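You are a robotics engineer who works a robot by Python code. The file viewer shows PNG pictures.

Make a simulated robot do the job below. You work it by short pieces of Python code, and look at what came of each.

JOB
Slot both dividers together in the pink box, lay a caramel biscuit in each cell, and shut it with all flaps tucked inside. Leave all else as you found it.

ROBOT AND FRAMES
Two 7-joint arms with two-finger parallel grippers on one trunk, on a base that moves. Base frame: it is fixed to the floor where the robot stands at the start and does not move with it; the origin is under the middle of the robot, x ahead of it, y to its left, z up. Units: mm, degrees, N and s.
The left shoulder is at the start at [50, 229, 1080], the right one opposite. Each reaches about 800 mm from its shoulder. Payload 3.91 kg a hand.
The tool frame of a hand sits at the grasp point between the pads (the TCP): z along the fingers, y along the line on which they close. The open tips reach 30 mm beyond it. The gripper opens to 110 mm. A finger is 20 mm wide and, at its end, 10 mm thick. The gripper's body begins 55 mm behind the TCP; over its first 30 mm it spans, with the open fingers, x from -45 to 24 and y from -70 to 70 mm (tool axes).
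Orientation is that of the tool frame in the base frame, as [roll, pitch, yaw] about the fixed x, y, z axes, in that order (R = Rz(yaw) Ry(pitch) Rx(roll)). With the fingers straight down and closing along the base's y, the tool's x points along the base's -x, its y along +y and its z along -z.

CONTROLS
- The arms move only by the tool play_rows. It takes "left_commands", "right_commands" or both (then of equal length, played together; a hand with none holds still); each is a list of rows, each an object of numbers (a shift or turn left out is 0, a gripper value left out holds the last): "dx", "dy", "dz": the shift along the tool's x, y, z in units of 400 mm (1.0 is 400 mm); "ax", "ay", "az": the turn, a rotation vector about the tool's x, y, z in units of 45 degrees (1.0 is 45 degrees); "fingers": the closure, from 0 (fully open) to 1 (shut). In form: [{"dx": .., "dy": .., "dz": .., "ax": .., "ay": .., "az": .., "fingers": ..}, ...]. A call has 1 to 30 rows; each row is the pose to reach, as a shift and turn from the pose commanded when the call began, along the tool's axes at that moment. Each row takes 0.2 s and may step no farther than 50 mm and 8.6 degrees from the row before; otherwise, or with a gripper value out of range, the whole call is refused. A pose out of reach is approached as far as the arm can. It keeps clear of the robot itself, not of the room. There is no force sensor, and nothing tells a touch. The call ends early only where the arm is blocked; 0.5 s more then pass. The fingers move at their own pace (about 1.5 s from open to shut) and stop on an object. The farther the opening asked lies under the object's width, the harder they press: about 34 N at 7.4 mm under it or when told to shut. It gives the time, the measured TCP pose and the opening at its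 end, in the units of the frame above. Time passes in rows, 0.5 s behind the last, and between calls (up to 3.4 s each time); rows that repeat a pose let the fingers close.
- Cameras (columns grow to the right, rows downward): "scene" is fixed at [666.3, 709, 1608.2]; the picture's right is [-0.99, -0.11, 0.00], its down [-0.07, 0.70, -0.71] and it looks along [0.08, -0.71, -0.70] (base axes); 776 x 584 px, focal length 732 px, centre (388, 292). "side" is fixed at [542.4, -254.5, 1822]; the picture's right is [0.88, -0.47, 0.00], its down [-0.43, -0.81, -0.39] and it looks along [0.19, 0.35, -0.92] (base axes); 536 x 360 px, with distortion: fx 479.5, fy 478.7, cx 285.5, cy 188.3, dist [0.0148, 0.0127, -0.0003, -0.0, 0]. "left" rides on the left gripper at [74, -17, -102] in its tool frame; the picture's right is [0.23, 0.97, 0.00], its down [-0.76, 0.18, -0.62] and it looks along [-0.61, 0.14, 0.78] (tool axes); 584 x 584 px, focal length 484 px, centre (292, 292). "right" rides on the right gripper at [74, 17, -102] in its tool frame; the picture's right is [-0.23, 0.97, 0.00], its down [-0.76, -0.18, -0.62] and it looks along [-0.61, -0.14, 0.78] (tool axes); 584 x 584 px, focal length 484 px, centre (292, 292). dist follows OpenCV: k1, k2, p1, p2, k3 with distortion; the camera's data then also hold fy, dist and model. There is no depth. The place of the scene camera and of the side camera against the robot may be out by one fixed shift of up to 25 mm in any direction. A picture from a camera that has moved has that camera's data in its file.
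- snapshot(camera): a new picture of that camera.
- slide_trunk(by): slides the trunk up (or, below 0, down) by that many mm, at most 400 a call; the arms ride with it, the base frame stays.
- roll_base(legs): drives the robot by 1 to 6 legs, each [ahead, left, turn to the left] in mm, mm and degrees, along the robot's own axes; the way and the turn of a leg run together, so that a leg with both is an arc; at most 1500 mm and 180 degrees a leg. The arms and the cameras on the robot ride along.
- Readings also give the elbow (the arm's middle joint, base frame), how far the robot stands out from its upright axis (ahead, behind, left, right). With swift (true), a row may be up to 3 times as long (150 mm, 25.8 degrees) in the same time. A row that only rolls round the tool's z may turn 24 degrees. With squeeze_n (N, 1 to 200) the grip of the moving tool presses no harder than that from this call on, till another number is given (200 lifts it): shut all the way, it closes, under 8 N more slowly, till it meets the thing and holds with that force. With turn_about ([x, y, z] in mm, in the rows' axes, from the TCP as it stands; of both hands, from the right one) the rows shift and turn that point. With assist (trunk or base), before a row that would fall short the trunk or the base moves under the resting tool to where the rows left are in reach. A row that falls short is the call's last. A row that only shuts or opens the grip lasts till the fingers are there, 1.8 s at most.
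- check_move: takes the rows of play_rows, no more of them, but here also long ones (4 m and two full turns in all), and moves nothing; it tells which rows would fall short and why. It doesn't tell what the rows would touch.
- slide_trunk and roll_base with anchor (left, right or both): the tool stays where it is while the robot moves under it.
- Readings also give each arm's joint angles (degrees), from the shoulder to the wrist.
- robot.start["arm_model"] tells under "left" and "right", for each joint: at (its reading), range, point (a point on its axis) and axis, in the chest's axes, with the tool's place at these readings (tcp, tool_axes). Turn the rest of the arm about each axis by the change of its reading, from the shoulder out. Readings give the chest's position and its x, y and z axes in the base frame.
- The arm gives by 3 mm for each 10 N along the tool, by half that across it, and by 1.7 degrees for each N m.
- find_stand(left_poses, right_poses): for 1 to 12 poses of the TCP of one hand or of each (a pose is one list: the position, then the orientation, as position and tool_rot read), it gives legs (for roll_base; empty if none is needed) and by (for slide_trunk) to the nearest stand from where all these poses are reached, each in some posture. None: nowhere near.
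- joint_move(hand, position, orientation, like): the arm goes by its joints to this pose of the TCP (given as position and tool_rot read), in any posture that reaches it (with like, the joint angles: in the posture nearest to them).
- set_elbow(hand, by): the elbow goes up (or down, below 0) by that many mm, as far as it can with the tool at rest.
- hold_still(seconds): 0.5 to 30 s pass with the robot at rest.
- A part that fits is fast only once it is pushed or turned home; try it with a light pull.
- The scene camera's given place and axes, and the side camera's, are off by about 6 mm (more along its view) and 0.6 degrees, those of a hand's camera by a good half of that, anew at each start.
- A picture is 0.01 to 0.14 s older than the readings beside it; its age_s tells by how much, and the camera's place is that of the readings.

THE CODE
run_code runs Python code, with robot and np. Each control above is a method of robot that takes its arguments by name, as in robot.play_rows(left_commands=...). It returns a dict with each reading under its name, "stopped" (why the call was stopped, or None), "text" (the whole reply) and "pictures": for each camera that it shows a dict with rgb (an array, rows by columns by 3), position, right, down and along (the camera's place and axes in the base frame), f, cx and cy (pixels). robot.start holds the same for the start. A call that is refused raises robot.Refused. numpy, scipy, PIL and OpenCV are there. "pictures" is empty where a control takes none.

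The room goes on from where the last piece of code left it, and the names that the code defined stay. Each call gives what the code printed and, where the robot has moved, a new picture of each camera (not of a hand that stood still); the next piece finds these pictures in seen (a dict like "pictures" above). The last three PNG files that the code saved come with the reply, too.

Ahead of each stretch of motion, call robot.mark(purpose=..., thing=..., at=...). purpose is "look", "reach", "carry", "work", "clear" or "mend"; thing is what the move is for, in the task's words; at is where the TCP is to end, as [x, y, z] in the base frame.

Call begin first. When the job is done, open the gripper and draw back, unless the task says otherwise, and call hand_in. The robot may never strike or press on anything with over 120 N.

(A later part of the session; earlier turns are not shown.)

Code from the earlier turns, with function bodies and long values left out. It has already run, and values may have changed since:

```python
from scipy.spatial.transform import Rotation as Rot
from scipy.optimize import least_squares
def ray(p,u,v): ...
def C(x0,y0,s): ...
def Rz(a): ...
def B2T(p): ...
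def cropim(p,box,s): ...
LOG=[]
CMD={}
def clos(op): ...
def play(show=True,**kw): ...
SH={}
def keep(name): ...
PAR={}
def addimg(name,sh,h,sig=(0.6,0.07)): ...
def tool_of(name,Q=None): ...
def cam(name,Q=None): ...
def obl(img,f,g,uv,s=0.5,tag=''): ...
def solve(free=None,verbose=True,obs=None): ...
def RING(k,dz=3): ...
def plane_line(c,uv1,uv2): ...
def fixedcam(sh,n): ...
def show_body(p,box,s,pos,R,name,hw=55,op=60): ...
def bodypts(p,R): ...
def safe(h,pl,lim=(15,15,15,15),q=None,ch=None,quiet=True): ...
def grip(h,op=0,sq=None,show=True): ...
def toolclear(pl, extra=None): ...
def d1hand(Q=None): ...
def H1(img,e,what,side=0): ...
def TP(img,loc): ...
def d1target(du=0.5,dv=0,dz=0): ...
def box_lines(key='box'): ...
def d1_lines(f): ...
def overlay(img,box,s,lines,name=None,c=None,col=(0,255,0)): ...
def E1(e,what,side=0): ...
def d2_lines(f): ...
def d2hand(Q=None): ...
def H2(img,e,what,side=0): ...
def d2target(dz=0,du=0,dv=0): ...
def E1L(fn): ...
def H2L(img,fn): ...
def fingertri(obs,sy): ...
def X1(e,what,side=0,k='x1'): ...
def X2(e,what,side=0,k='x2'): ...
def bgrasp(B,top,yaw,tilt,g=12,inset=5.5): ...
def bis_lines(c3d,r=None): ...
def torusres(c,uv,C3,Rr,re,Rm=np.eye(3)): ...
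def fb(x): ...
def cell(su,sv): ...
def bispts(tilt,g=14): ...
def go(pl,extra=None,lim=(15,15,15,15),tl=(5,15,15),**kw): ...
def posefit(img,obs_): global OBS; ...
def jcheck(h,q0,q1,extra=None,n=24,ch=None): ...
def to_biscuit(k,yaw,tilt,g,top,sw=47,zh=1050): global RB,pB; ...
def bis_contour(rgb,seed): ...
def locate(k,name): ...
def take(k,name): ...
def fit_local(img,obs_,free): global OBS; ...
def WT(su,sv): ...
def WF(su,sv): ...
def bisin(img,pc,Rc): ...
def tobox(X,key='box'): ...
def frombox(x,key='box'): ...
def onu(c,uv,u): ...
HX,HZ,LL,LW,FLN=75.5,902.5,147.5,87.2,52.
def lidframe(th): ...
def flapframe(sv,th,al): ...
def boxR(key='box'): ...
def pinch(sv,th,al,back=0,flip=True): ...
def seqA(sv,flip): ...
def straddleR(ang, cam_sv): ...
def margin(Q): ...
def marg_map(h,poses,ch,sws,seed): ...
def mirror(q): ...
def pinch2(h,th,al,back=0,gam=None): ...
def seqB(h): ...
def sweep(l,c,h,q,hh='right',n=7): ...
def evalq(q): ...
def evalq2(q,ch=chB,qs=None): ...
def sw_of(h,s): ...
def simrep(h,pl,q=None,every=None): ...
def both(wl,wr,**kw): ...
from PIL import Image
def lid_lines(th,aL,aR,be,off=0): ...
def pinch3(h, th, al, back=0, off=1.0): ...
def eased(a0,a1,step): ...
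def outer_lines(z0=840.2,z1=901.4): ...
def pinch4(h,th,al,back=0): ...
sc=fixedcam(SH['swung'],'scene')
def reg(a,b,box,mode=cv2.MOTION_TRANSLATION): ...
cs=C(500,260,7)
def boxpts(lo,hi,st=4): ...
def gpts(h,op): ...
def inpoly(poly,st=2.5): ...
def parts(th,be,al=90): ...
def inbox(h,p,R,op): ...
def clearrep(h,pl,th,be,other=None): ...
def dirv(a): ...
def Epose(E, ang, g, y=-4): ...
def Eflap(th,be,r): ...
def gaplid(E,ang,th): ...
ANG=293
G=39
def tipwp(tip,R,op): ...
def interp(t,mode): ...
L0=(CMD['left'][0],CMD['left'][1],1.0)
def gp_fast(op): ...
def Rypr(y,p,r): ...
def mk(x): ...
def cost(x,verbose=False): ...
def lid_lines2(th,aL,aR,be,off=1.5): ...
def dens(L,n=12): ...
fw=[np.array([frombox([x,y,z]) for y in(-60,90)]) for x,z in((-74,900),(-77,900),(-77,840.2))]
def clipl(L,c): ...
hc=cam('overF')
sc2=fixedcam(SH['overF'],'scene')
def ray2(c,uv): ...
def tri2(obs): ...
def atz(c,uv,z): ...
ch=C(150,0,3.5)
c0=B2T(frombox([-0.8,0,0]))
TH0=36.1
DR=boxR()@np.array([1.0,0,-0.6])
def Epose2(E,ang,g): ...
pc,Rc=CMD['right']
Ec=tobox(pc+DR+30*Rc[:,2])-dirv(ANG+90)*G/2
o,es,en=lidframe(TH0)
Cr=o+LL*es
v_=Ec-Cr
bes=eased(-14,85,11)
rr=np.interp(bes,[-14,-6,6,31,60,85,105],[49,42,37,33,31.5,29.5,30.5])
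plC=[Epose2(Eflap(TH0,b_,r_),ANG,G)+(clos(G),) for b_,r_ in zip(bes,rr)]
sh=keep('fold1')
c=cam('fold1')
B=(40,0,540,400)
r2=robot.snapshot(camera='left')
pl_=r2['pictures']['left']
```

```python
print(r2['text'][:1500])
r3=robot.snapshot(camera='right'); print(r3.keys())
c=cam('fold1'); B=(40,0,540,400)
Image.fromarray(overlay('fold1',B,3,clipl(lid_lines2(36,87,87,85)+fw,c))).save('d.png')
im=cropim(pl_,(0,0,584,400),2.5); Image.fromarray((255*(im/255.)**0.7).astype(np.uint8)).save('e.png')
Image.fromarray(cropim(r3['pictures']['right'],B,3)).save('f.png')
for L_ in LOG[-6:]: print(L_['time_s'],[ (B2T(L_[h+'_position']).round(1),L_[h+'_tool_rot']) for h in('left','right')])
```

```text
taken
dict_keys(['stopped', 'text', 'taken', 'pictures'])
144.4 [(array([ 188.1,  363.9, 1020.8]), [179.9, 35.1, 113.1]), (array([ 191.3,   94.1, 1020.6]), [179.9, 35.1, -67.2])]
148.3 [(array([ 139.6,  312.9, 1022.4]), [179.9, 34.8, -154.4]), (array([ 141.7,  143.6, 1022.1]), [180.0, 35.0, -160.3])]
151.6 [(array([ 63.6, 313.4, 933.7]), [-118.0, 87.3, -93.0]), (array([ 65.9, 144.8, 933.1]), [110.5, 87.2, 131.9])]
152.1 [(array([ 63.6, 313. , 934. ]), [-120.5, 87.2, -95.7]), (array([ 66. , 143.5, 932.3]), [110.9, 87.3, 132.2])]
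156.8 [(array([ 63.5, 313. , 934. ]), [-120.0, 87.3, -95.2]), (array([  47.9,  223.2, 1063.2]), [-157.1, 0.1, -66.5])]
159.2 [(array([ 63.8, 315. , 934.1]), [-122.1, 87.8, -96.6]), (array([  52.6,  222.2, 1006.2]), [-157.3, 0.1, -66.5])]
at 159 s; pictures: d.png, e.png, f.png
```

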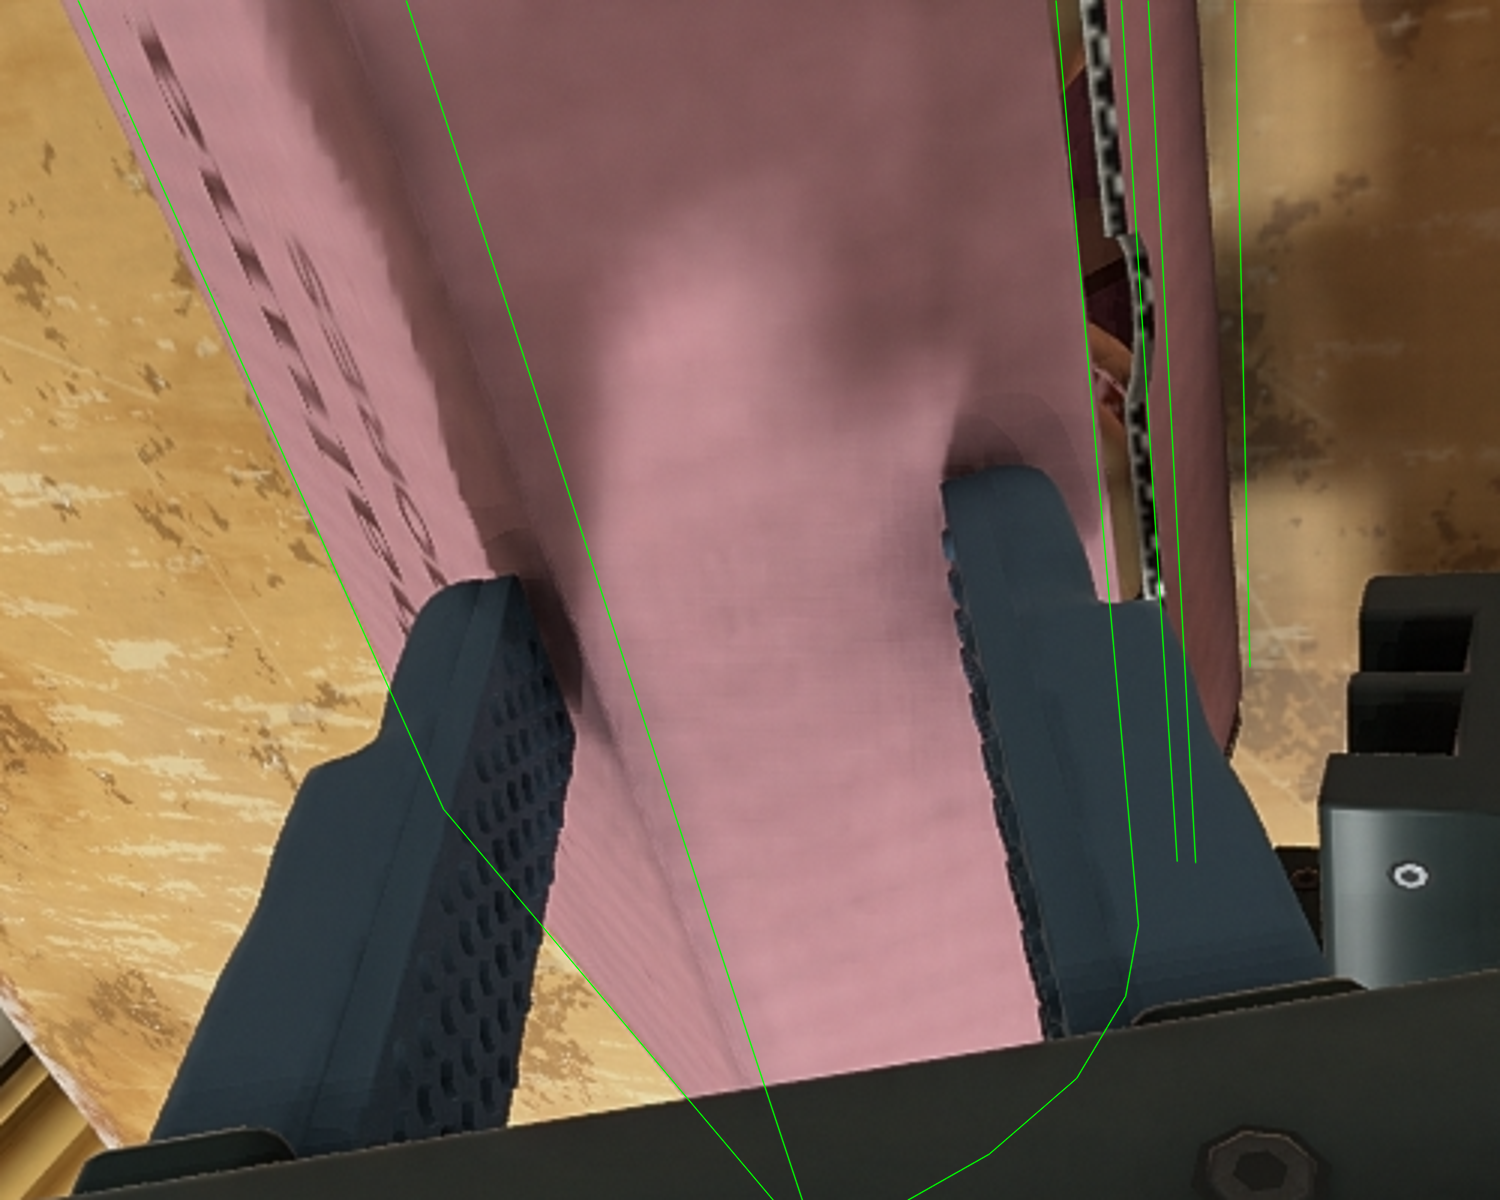

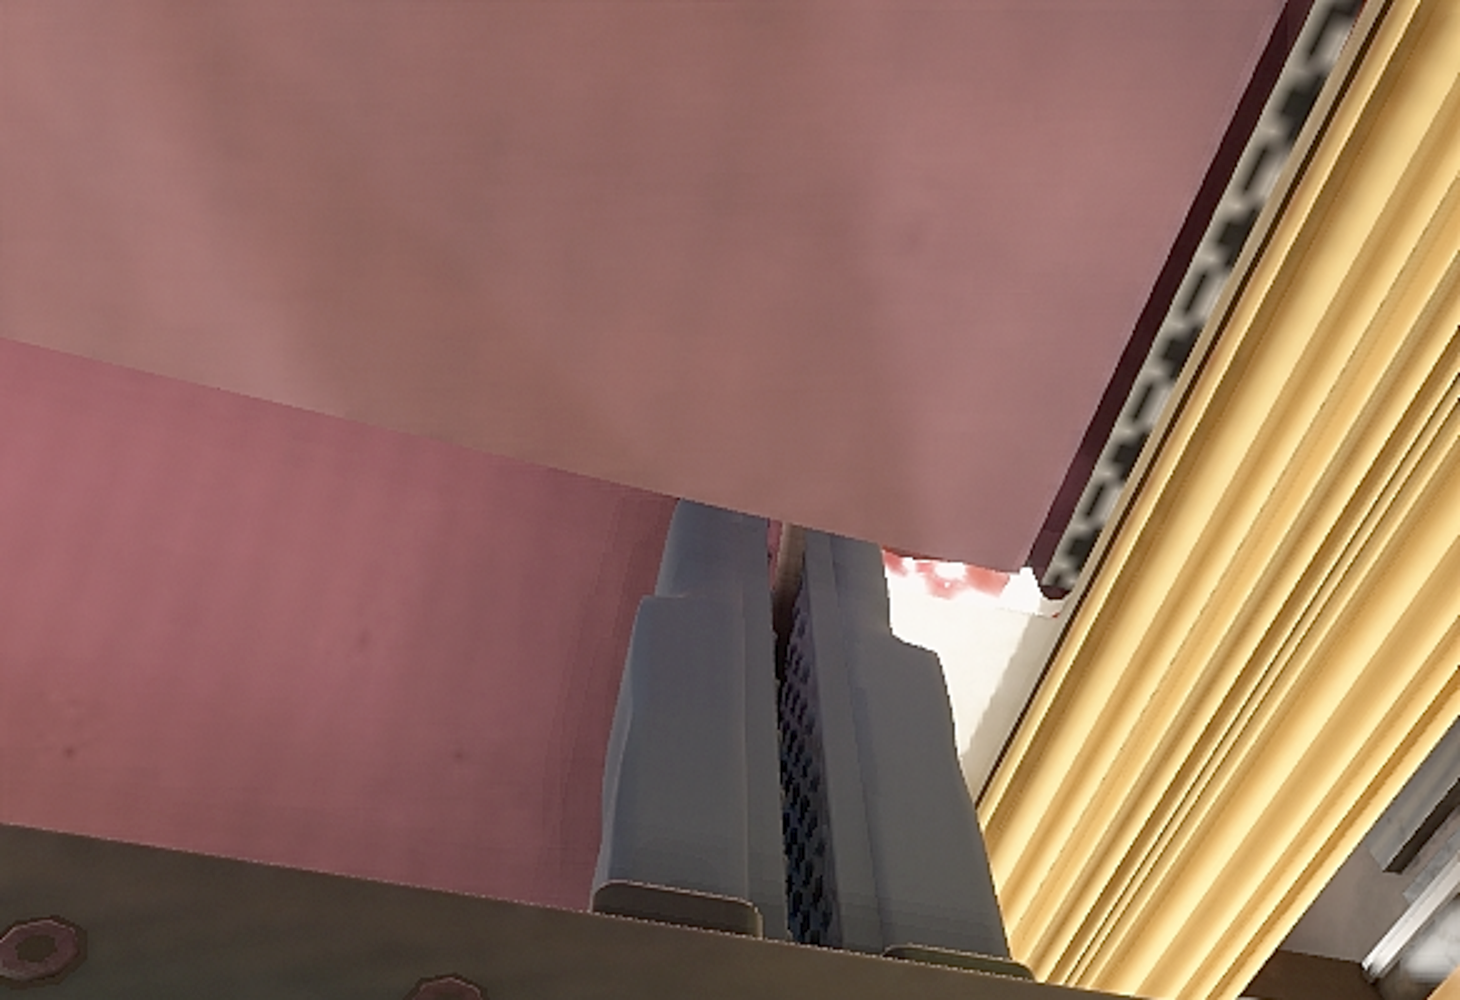

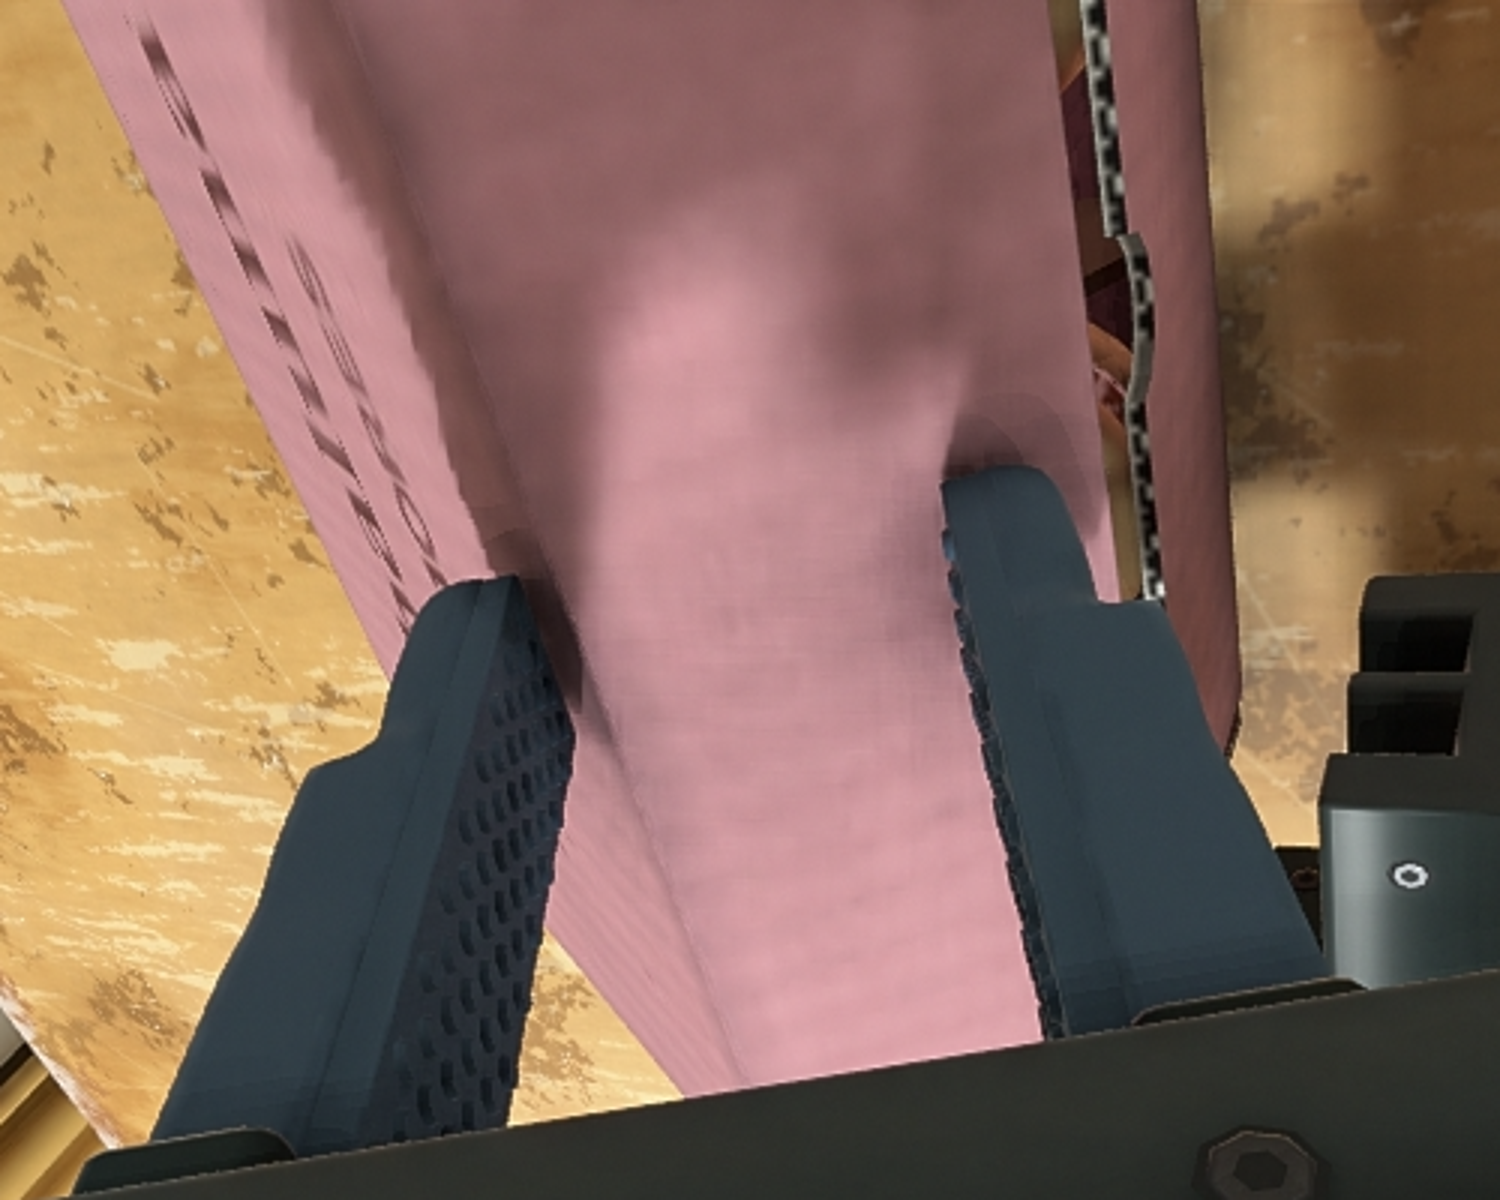

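```python
hc=cam('fold1'); s3=fixedcam(SH['fold1'],'scene'); d3=fixedcam(SH['fold1'],'side')
ch=C(40,0,3); cs=C(410,270,3.6); cd=C(130,135,6)
def fitlid(obs,x0,prior=None,show=True):
    # x: dx, dy, dyaw, theta, beta ; obs: (cam,uv,kind,weight)
    def line(kind,x):
        th,be=x[3],x[4]
        P={'crease':lambda:Eflap(th,be/2,0),'tip':lambda:Eflap(th,be,52),'win':lambda:np.array([-74,0,900.]),'wout':lambda:np.array([-77,0,900.]),'fbot':lambda:np.array([-76.6,0,840.2]),'rear':lambda:lidframe(th)[0]+1.5*dirv(90-th)+np.array([-1,0,0])}
        if kind in P: p=P[kind](); a,b=p+[0,-50,0],p+[0,50,0]
        elif kind=='Ltop': a,b=np.array([-50,99,901.4]),np.array([50,99,901.4])
        elif kind=='Lbot': a,b=np.array([-50,97.8,840.2]),np.array([50,97.8,840.2])
        elif kind=='Rbot': a,b=np.array([-50,-97.8,840.2]),np.array([50,-97.8,840.2])
        return [frombox(np.array([x[0],x[1],0])+Rz(x[2])@q) for q in(a,b)]
    def f(x):
        r=[]
        for c,uv,kind,w in obs:
            o,d=ray(c,*uv); a,b=line(kind,x); n=np.cross(d,b-a); n/=np.linalg.norm(n); r.append(w*(a-o)@n)
        return np.array(r+list((x-np.array(x0))*(np.array([.02,.05,.05,.02,.005]) if prior is None else prior)))
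    s=least_squares(f,x0)
    if show: print('dx,dy,dyaw,th,be',s.x.round(1),'res',s.fun[:len(obs)].round(1))
    return s.x
obs=[(hc,ch(*p),'crease',1) for p in((345,10),(450,300),(545,550),(740,1070))]+[(hc,ch(*p),'tip',1) for p in((1050,10),(1085,300),(1117,570))]
obs+=[(hc,ch(*p),'win',1) for p in((1081,10),(1104,220),(1128,420),(1144,590))]+[(hc,ch(*p),'wout',1) for p in((1103,10),(1124,220),(1147,420),(1163,590))]+[(hc,ch(*p),'fbot',.7) for p in((1197,10),(1238,600))]
obs+=[(s3,cs(*p),'crease',.7) for p in((412,85),(555,290),(660,448))]+[(s3,cs(*p),'tip',.7) for p in((565,188),(655,300),(725,400))]
obs+=[(s3,cs(*p),'Ltop',.7) for p in((285,767),(712,636))]+[(s3,cs(*p),'Lbot',.7) for p in((265,868),(675,742))]
x1=fitlid(obs,[4,1,2,36,65])
def fingerstate(name,x,g):
    t_,R_=tool_of(name); out=[]
    tb=lambda X: Rz(-x[2])@(tobox(X)-[x[0],x[1],0])
    o,es,en=lidframe(x[3]); Cr=o+LL*es; ph=180-x[3]+x[4]
    for yy in(-1,1):
        for xx in(-9,9):
            P=tb(t_+R_@np.array([xx,yy*g/2,30])); v=P-Cr
            print('tip edge',P.round(1),'| above lid',round(v@(-en)-1.5,1),'behind crease',round(-v@es,1),'| off flap',round(v@dirv(ph-90)-1.5,1),'r',round(v@dirv(ph),1))
fingerstate('fold1',x1,39.7)
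```

```text
dx,dy,dyaw,th,be [ 4.4  2.7  1.6 36.2 69.7] res [ 0.4  0.1  0.2  0.2 -0.5 -0.4 -0.3  0.1  0.2  0.6  0.4 -0.4 -0.3  0.1  0.1 -0.4  0.1 -0.6  0.1 -0.3 -1.   0.9  0.7 -1.1 -0.1 -0.3  1.5]
tip edge [-36.5   2.6 986.4] | above lid 0.2 behind crease 7.5 | off flap -8.0 r -4.2
tip edge [-37.1 -15.4 986.4] | above lid -0.2 behind crease 7.1 | off flap -7.7 r -3.7
tip edge [-73.1   3.7 971.1] | above lid -33.8 behind crease -13.0 | off flap -0.5 r 34.8
tip edge [-73.7 -14.3 971.1] | above lid -34.1 behind crease -13.4 | off flap -0.3 r 35.3
at 159 s; pictures: none, as the robot has not moved
```

```python
def setbox(x):
    c0=B2T(frombox([x[0],x[1],0])); PAR['box']=np.array([c0[0],c0[1],PAR['box'][2]+x[2]]); print('box',PAR['box'])
setbox(x1)
def Flid(th,r2,c=0):
    o,es,en=lidframe(th); return o+(LL-r2)*es-(1.5+c)*en
def wedge(th,be,r1,r2,c=0,y=-6,lead=(0,0)):
    E=Eflap(th,be,r1); F=Flid(th,r2,c); v=F-E; g=np.hypot(v[0],v[2]); ang=np.degrees(np.arctan2(v[2],v[0]))+270
    p,R=Epose(E+np.array([lead[0],0,lead[1]]),ang,g,y); return (p-DR,R,clos(g-0.3)),ang,g
print('now',wedge(36.2,69.7,35,7.3)[1:], 'aim',wedge(36.2,87,35,34,6)[1:],wedge(36.2,87,35,35)[1:],wedge(36.2,107,35,35)[1:])
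n=8; u=np.array([.08,.22,.38,.54,.70,.84,.95,1]); pl=[]
for k in u:
    be=69.7+(86-69.7)*np.clip((k-.1)/.9,0,1); r2=7.3+(33-7.3)*k; c=6.5*min(1,k*2.2); ld=np.interp(k,[0,.2,1],[3,1.8,1.8])*dirv(180-36.2+be+90)
    w,ang,g=wedge(36.2,be,35,r2,c,lead=(ld[0],ld[2])); pl.append(w); print(round(be,1),round(ang,1),round(g,1),(tobox(w[0])-tobox(CMD['right'][0])).round(1))
L0=(CMD['left'][0],CMD['left'][1],1.0)
clearrep('right',pl,36.2,69.7+(86-69.7)*np.clip((u-.1)/.9,0,1),L0); simrep('right',pl); clearrep('left',[L0]*3,36.2,[86,90,94])
```

```text
box [119.55 230.65   2.52]
now (np.float64(292.1359002967881), np.float64(39.71814463597342)) aim (np.float64(282.42099684005285), np.float64(56.47143291199418)) (np.float64(277.29999999999995), np.float64(52.84126969794139)) (np.float64(287.30000000000007), np.float64(44.049165654445545))
69.7 290.6 41.8 [-0.6 -1.   1.5]
71.9 289.8 45.2 [ 1.8 -1.   1.4]
74.8 289.3 48.9 [ 5.  -1.   0.6]
77.7 288.1 51.6 [ 8.2 -1.  -0.7]
80.6 286.2 53.3 [11.4 -1.  -2.2]
83.1 284.7 54.8 [14.2 -1.  -3.6]
85.1 283.5 56.0 [16.4 -1.  -4.6]
86.0 283.0 56.5 [17.4 -1.  -5.1]
0 [-54.  -6. 977.] op  41 lid   0.1 sL  81.7 sR  69.8 front  -0.5 wall  66.8 other  38.4 table  127
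1 [-52.  -6. 977.] op  45 lid   2.5 sL  81.8 sR  69.8 front  -0.2 wall  66.4 other  38.6 table  126
2 [-49.  -6. 976.] op  49 lid   4.7 sL  81.9 sR  70.0 front  -0.1 wall  65.0 other  39.0 table  125
3 [-46.  -6. 975.] op  51 lid   5.9 sL  82.0 sR  70.1 front  -0.1 wall  63.8 other  39.5 table  124
4 [-44.  -6. 973.] op  53 lid   6.0 sL  82.0 sR  70.1 front  -0.0 wall  62.8 other  40.2 table  123
5 [-42.  -6. 971.] op  55 lid   6.1 sL  82.0 sR  70.1 front  -0.0 wall  62.0 other  40.8 table  122
6 [-40.  -6. 970.] op  56 lid   6.1 sL  82.0 sR  70.1 front  -0.0 wall  61.3 other  41.4 table  121
7 [-39.  -6. 970.] op  56 lid   6.2 sL  82.0 sR  70.1 front  -0.0 wall  61.1 other  41.7 table  121
right err 0.0 margin [ 57.  48.  37.  36.  70.  42. 151.] q end [ 110.   25. -109.   98.   94.  -73.  -21.] sw 20 elb [ -95.  -46. 1240.] clear [218. 132. 376. 210.]
0 [-23.  85. 932.] op   0 lid  23.8 sL  -0.9 sR 130.2 front   6.7 wall  20.6 table   11
1 [-23.  85. 932.] op   0 lid  23.8 sL  -0.9 sR 130.2 front   4.8 wall  20.6 table   11
2 [-23.  85. 932.] op   0 lid  23.8 sL  -0.9 sR 130.2 front   3.1 wall  20.6 table   11
at 159 s; pictures: none, as the robot has not moved
```

```python
ops=[43,43,47.5,52,52,56,56,56]; pl=[]
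for k,op in zip(u,ops):
    be=69.7+(86-69.7)*np.clip((k-.1)/.9,0,1); r2=7.3+(33-7.3)*k; c=6.5*min(1,k*2.2); ld=np.interp(k,[0,.2,1],[3,1.8,1.8])*dirv(180-36.2+be+90)
    w,ang,g=wedge(36.2,be,35,r2,c,y=-5,lead=(ld[0],ld[2])); pl.append((w[0],w[1],clos(op)))
robot.mark(purpose='work',thing='front flap of the pink box',at=[float(x) for x in pl[-1][0]])
r=play(left=[L0]*len(pl),right=pl,squeeze_n=28)
```

```text
t 161.2 stopped None
left T [ 64.23 311.87 934.3 ] rot [-124.7, 87.7, -99.1] op 1.9 q [70.8, 14.2, -112.2, 108.6, -21.4, -104.3, 110.7] elb [ -80.  584. 1042.]
right T [  70.74  224.06 1000.3 ] rot [-167.5, 0.0, -64.5] op 56.2 q [110.6, 24.9, -109.0, 98.5, 95.4, -73.0, -21.2] elb [ -94.  -45. 1241.]
base T [-418.57  299.42] -0.1 chest [-417.05  297.38 1145.4 ] out [534.0, 295.0, 347.0, 407.0]
left meas-cmd [ 1.03 -1.32  1.27] [0.37 0.47 0.82]
right meas-cmd [-2.97  0.4   1.42] [-0.22  0.46  0.28]
at 161 s; pictures: scene, right, side
```

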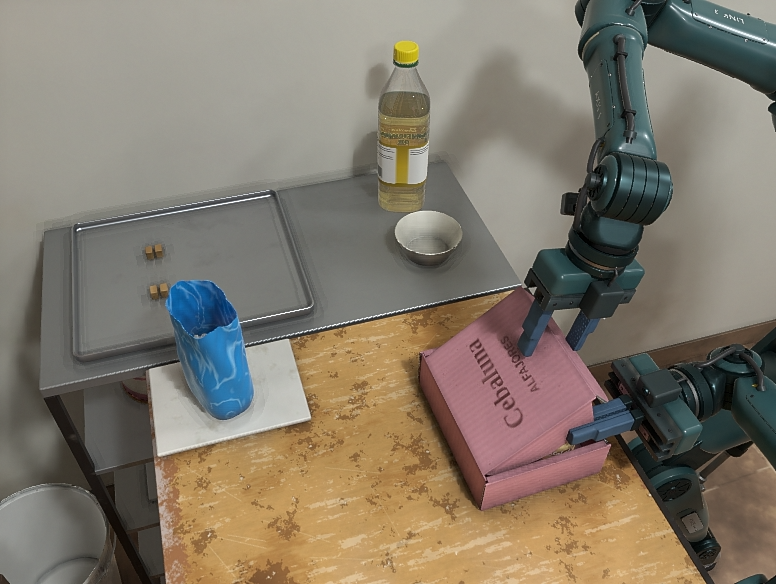

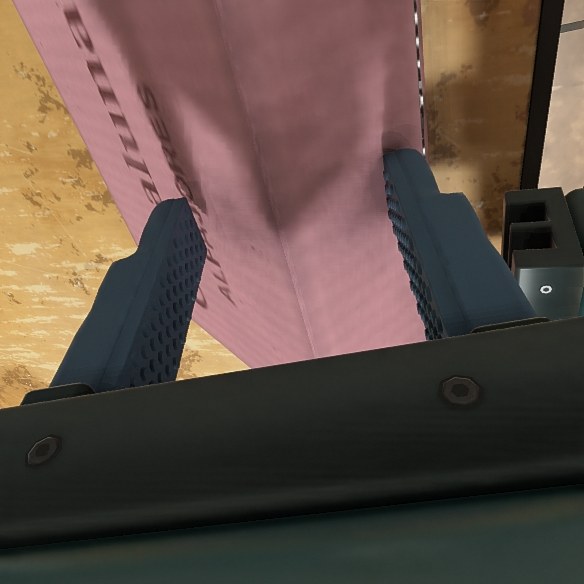

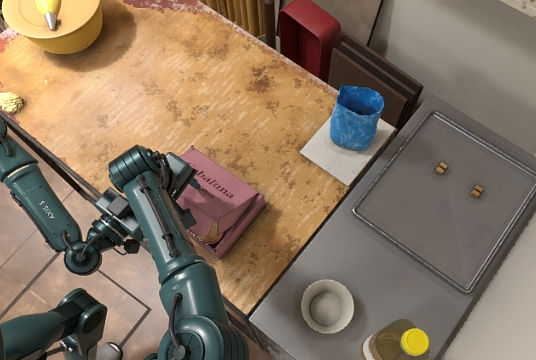

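```python
sh=keep('fold2'); addimg('fold2',sh,'right')
hc=cam('fold2'); s3=fixedcam(sh,'scene'); d3=fixedcam(sh,'side')
fw=[np.array([frombox([x,y,z]) for y in(-60,90)]) for x,z in((-74,900),(-77,900),(-77,840.2))]
B=(410,270,660,520); Image.fromarray(np.hstack([overlay(None,B,3.6,outer_lines()+lid_lines(36.2,93,87,85),c=s3),cropim(s3,B,3.6)])).save('a.png')
B=(40,0,540,400); Image.fromarray(overlay('fold2',B,3,clipl(lid_lines2(36.2,87,87,85)+fw,hc))).save('b.png')
Image.fromarray(cropim(hc,B,3)).save('c.png')
```

```text
at 161 s; pictures: a.png, b.png, c.png
```

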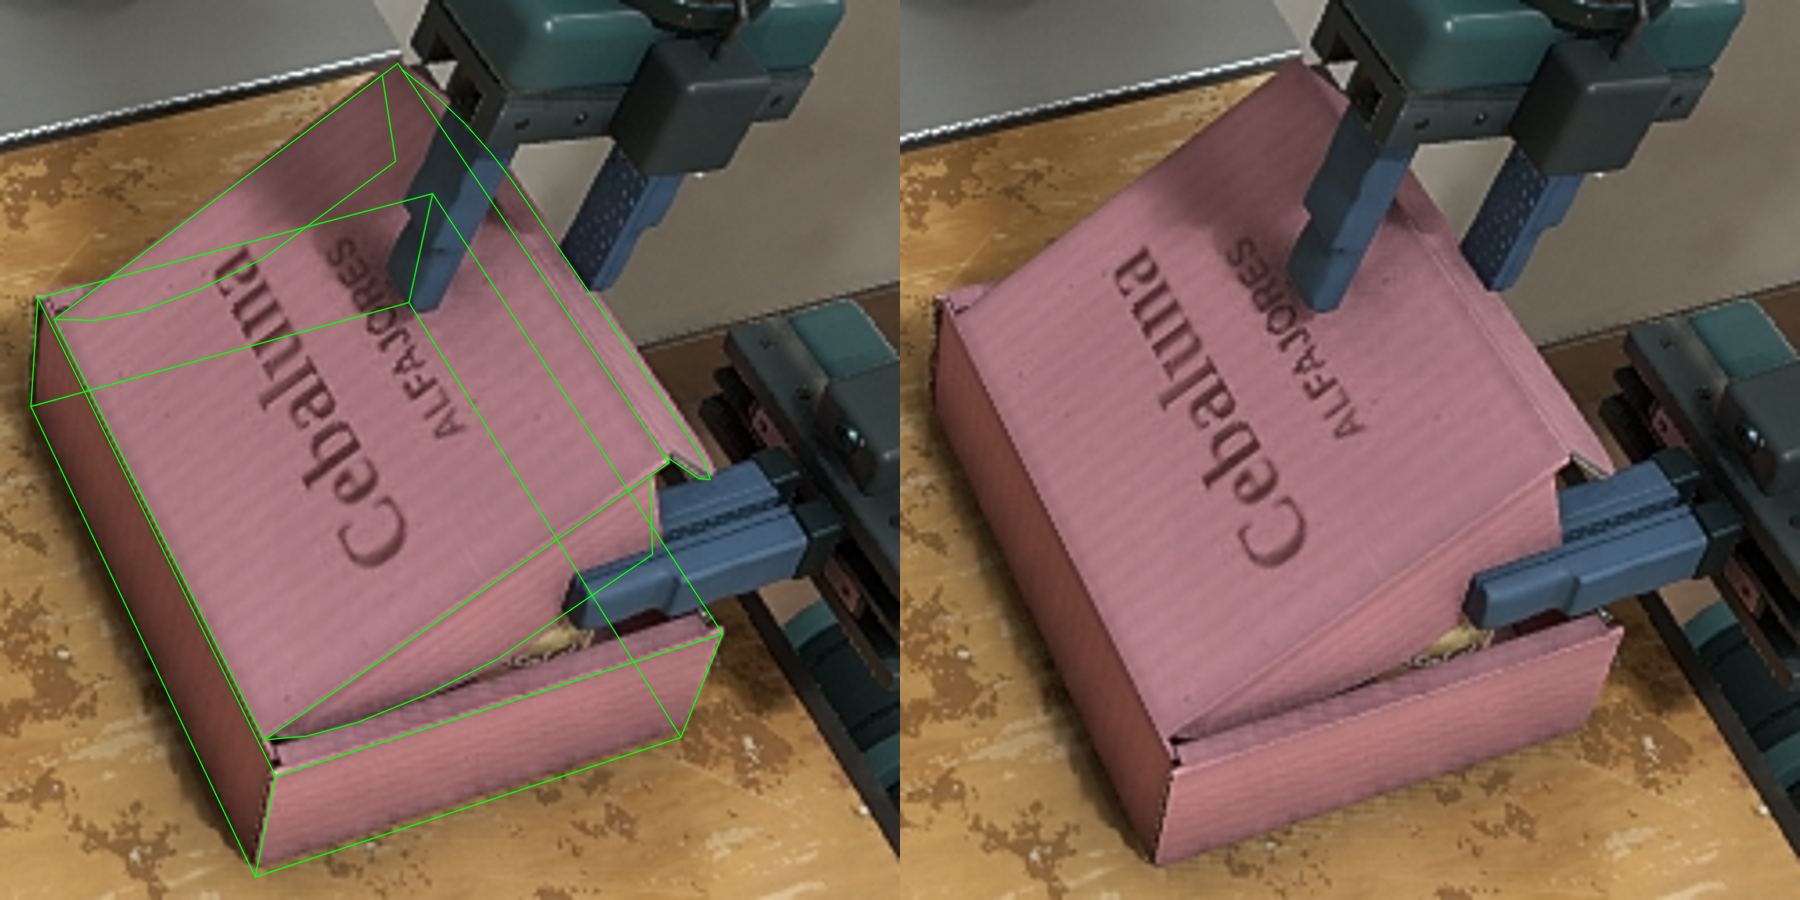

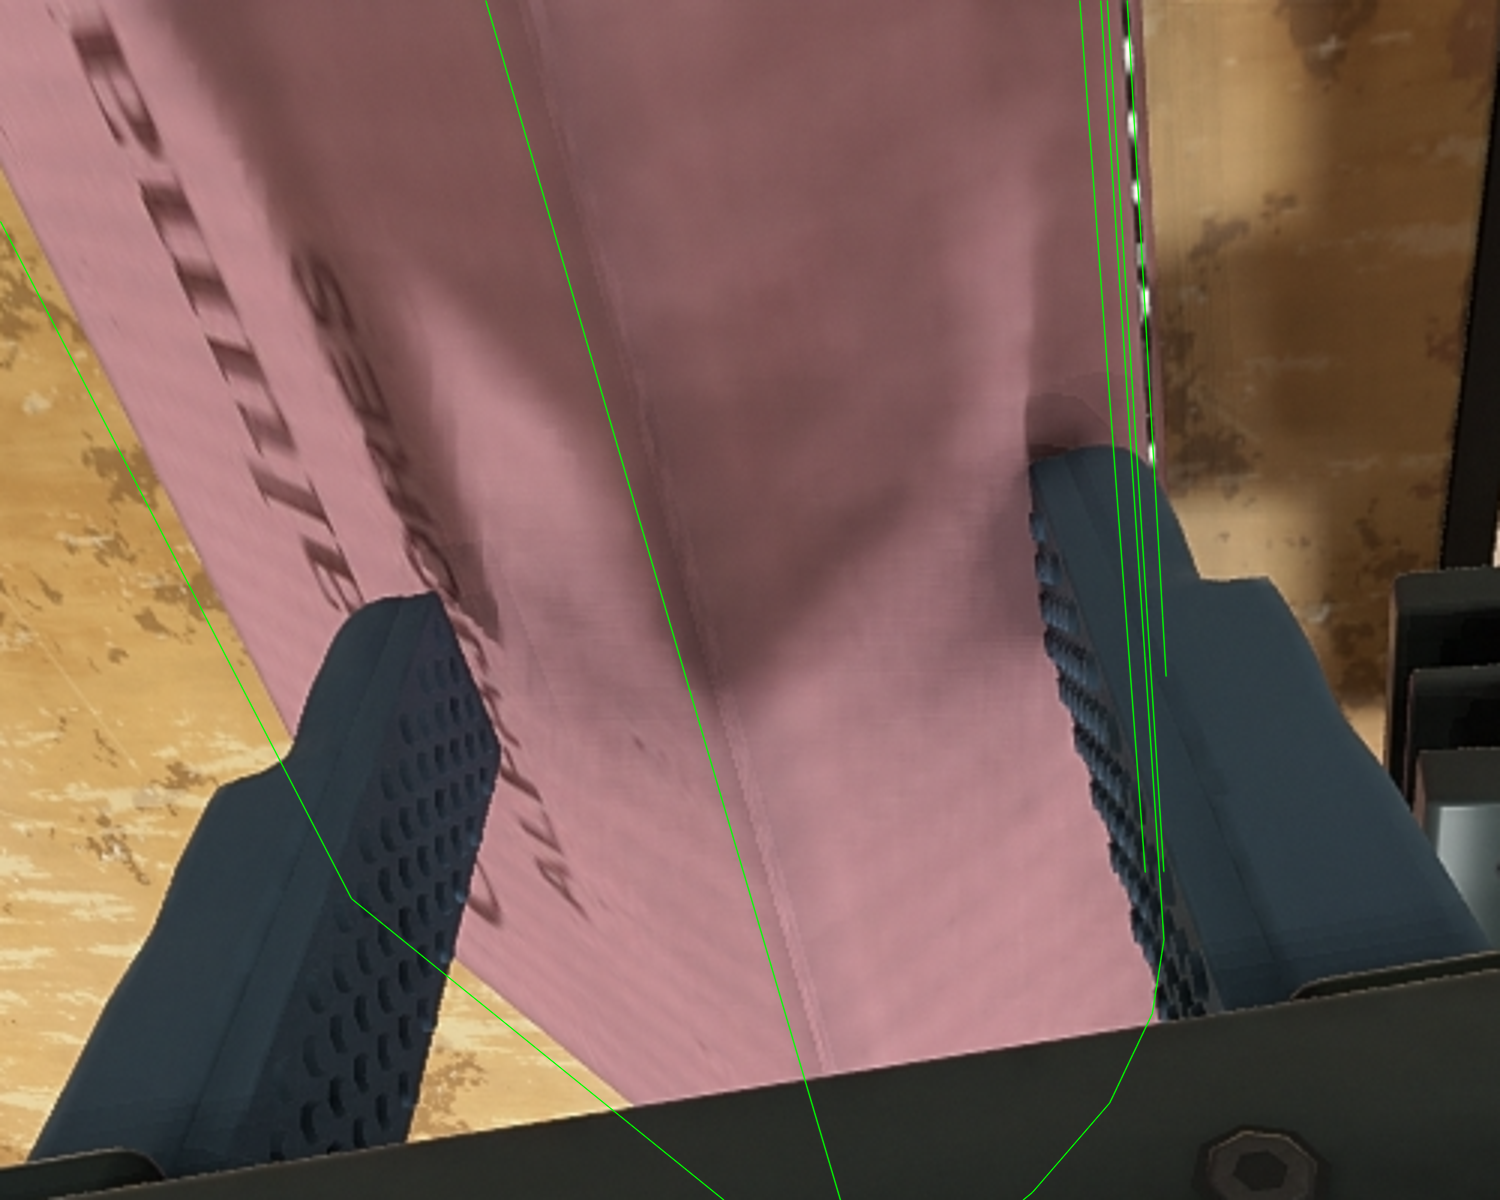

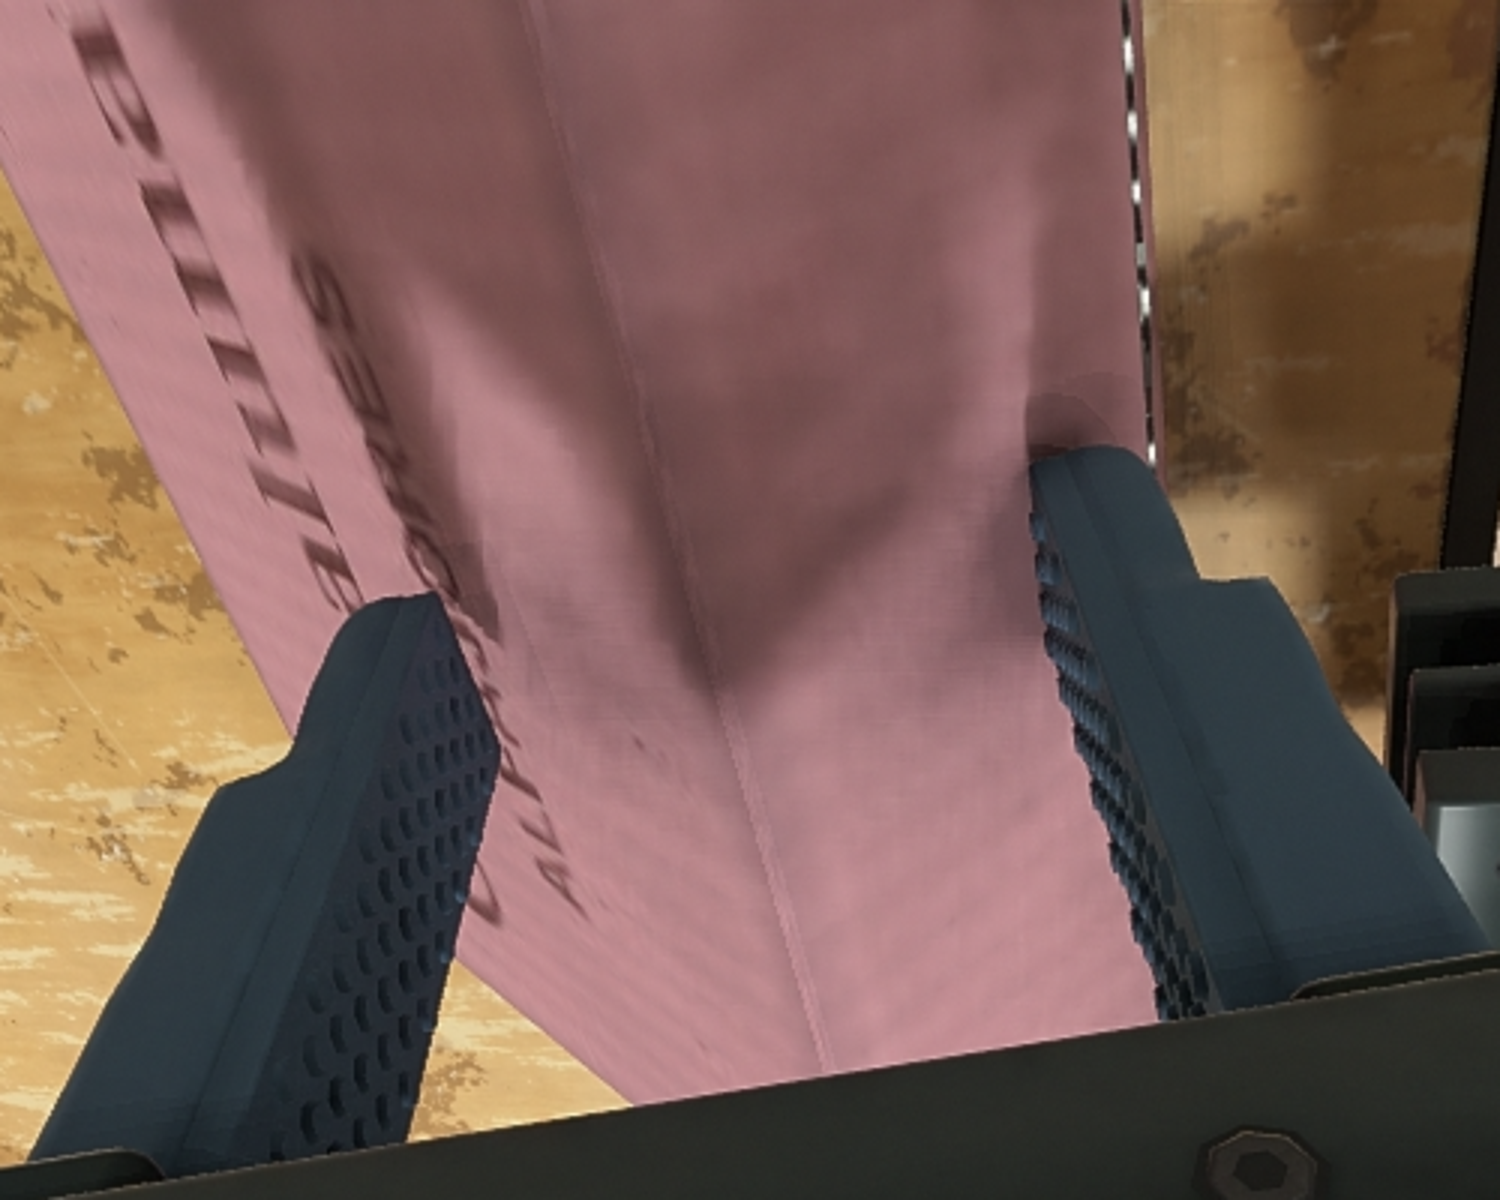

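```python
obs=[(hc,ch(*p),'crease',1) for p in((535,10),(645,410),(737,740),(824,1065))]+[(hc,ch(*p),'tip',1) for p in((1122,10),(1135,230),(1147,440))]
obs+=[(hc,ch(*p),'wout',1) for p in((1130,10),(1144,230),(1157,450))]+[(hc,ch(*p),'fbot',.7) for p in((1141,10),(1163,440))]
obs+=[(s3,cs(*p),'crease',.7) for p in((415,82),(555,290),(668,450))]+[(s3,cs(*p),'tip',.7) for p in((525,195),(620,335),(705,455))]
obs+=[(s3,cs(*p),'Ltop',.7) for p in((285,767),(715,632))]+[(s3,cs(*p),'Lbot',.7) for p in((265,864),(677,738))]
x2=fitlid(obs,[0,0,0,36,85]); fingerstate('fold2',x2,56.2)
t_,R_=tool_of('fold2'); print('true-cmd',boxR().T@(t_-CMD['right'][0]),np.degrees(Rot.from_matrix(R_@CMD['right'][1].T).as_rotvec())@boxR())
```

```text
dx,dy,dyaw,th,be [-2.  -0.8 -0.4 36.2 86.7] res [-0.4 -0.3 -0.1 -0.1  0.4  0.5  0.6  0.1  0.5  0.8  0.1  0.4 -1.3 -1.2 -0.2 -0.7 -0.8 -0.2 -0.2 -0.5 -0.2  1. ]
tip edge [-12.9   5.6 976.8] | above lid 6.3 behind crease 32.3 | off flap -33.3 r -9.7
tip edge [-12.7 -12.4 976.8] | above lid 6.4 behind crease 32.4 | off flap -33.4 r -9.8
tip edge [-67.8   5.  964.7] | above lid -35.9 behind crease -4.9 | off flap 1.4 r 34.6
tip edge [-67.6 -13.  964.7] | above lid -35.7 behind crease -4.7 | off flap 1.2 r 34.5
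true-cmd [-2.7   0.71  1.14] [0.03 0.51 0.2 ]
at 161 s; pictures: none, as the robot has not moved
```

```python
setbox(x2)
def wedge0(th,be,r1,r2,c=0,y=-4):
    E=Eflap(th,be,r1); F=Flid(th,r2,c); v=F-E; g=np.hypot(v[0],v[2]); ang=np.degrees(np.arctan2(v[2],v[0]))+270
    p,R=Epose(E,ang,g,y); return p,R,ang,g
def relmove(name,states,y=-4):
    # poses for the states, carried over to the commanded pose (first state = now)
    pa,Ra,a0,g0=wedge0(*states[0],y=y); pc,Rc=CMD['right']; out=[]
    for s_ in states[1:]:
        p,R,a_,g_=wedge0(*s_,y=y); out.append((pc+(p-pa),R@Ra.T@Rc,g_,a_))
    t_,R_=tool_of(name); print('model-now minus measured',boxR().T@(pa-t_),'ang',round(a0,1),'g',round(g0,1))
    return out
S0=np.array([36.2,84.5,34.6,32.3,6.3]); S1=np.array([36.2,95,34.6,31.5,-0.3])
u=[0,.15,.4,.65,.88,1]
o_=relmove('fold2',[S0+(S1-S0)*k for k in u])
for p,R,g_,a_ in o_: print((tobox(p)-tobox(CMD['right'][0])).round(1),round(g_,1),round(a_,1))
clearrep('left',[L0]*3,36.2,[92,95,98])
```

```text
box [117.56 229.73   2.1 ]
model-now minus measured [ 0.04 -0.22  0.08] ang 282.4 g 56.1
[-0.1  0.  -0.7] 54.8 282.6
[-0.3 -0.  -1.9] 52.5 283.0
[-0.4  0.  -3. ] 50.1 283.4
[-0.5  0.  -4.1] 47.9 283.7
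[-0.5 -0.  -4.6] 46.7 283.9
0 [-21.  85. 932.] op   0 lid  22.9 sL  -1.2 sR 129.5 front   4.0 wall  20.6 table   11
1 [-21.  85. 932.] op   0 lid  22.9 sL  -1.2 sR 129.5 front   3.1 wall  20.6 table   11
2 [-21.  85. 932.] op   0 lid  22.9 sL  -1.2 sR 129.5 front   2.2 wall  20.6 table   11
at 161 s; pictures: none, as the robot has not moved
```

```python
ops=[56,51.4,51.4,46.6,46.6]
pl=[(p,R,clos(op)) for (p,R,g_,a_),op in zip(o_,ops)]
robot.mark(purpose='work',thing='front flap of the pink box',at=[float(x) for x in pl[-1][0]])
r=play(right=pl)
```

```text
t 162.5 stopped None
left T [ 64.57 312.16 934.2 ] rot [-124.3, 87.8, -98.9] op 2.0 q [70.8, 14.2, -112.2, 108.6, -21.4, -104.4, 110.7] elb [ -80.  584. 1042.]
right T [ 72.21 223.66 995.6 ] rot [-165.8, -0.1, -64.9] op 47.0 q [110.6, 25.0, -109.6, 99.8, 93.1, -72.0, -19.1] elb [ -94.  -45. 1241.]
base T [-418.48  299.39] -0.1 chest [-416.95  297.34 1145.4 ] out [531.0, 295.0, 347.0, 408.0]
right meas-cmd [-0.96  0.02  1.31] [-0.19  0.2  -0.12]
at 162 s; pictures: scene, right, side
```

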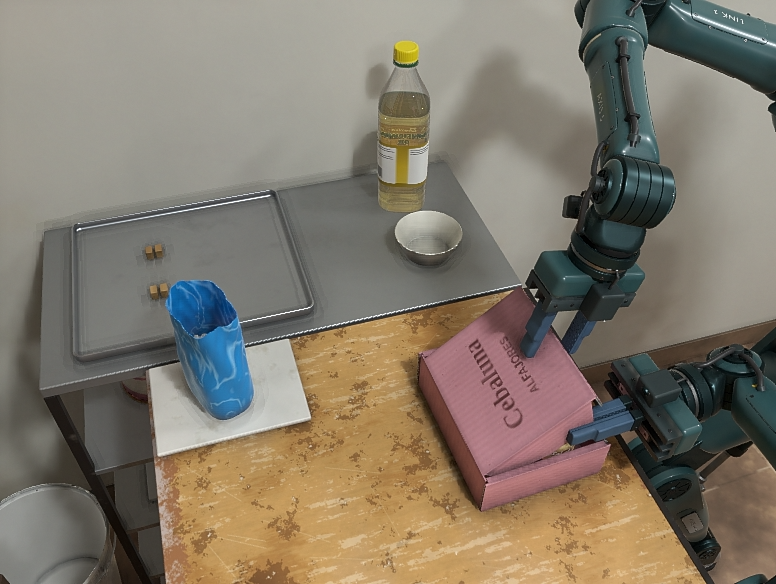

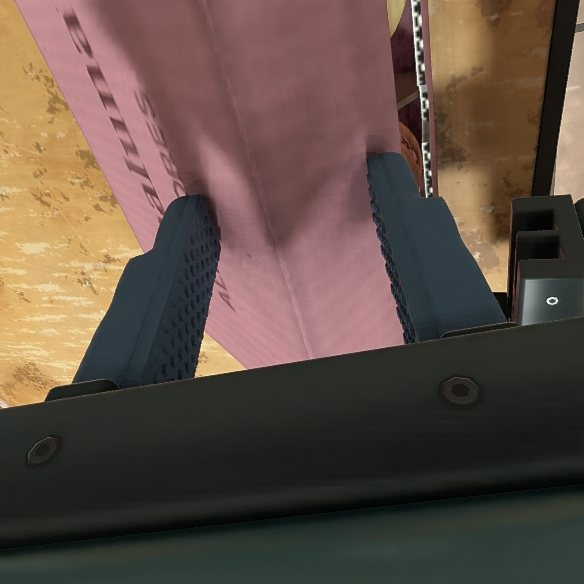

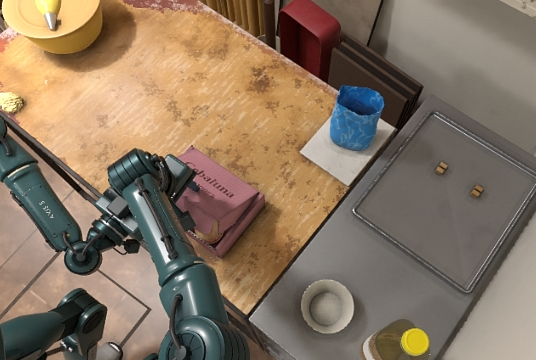

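```python
def views(name,th,be,Bh=(40,0,540,400)):
    global hc,s3,d3,fw,sh
    sh=keep(name); addimg(name,sh,'right'); hc=cam(name); s3=fixedcam(sh,'scene'); d3=fixedcam(sh,'side')
    fw=[np.array([frombox([x,y,z]) for y in(-60,90)]) for x,z in((-74,900),(-77,900),(-77,840.2))]
    B=(410,270,660,520); Image.fromarray(np.hstack([overlay(None,B,3.6,outer_lines()+lid_lines(th,88,88,be),c=s3),cropim(s3,B,3.6)])).save('a.png')
    Image.fromarray(overlay(name,Bh,3,clipl(lid_lines2(th,87,87,be)+fw,hc))).save('b.png')
views('fold3',36.2,96)
```

```text
at 162 s; pictures: a.png, b.png
```

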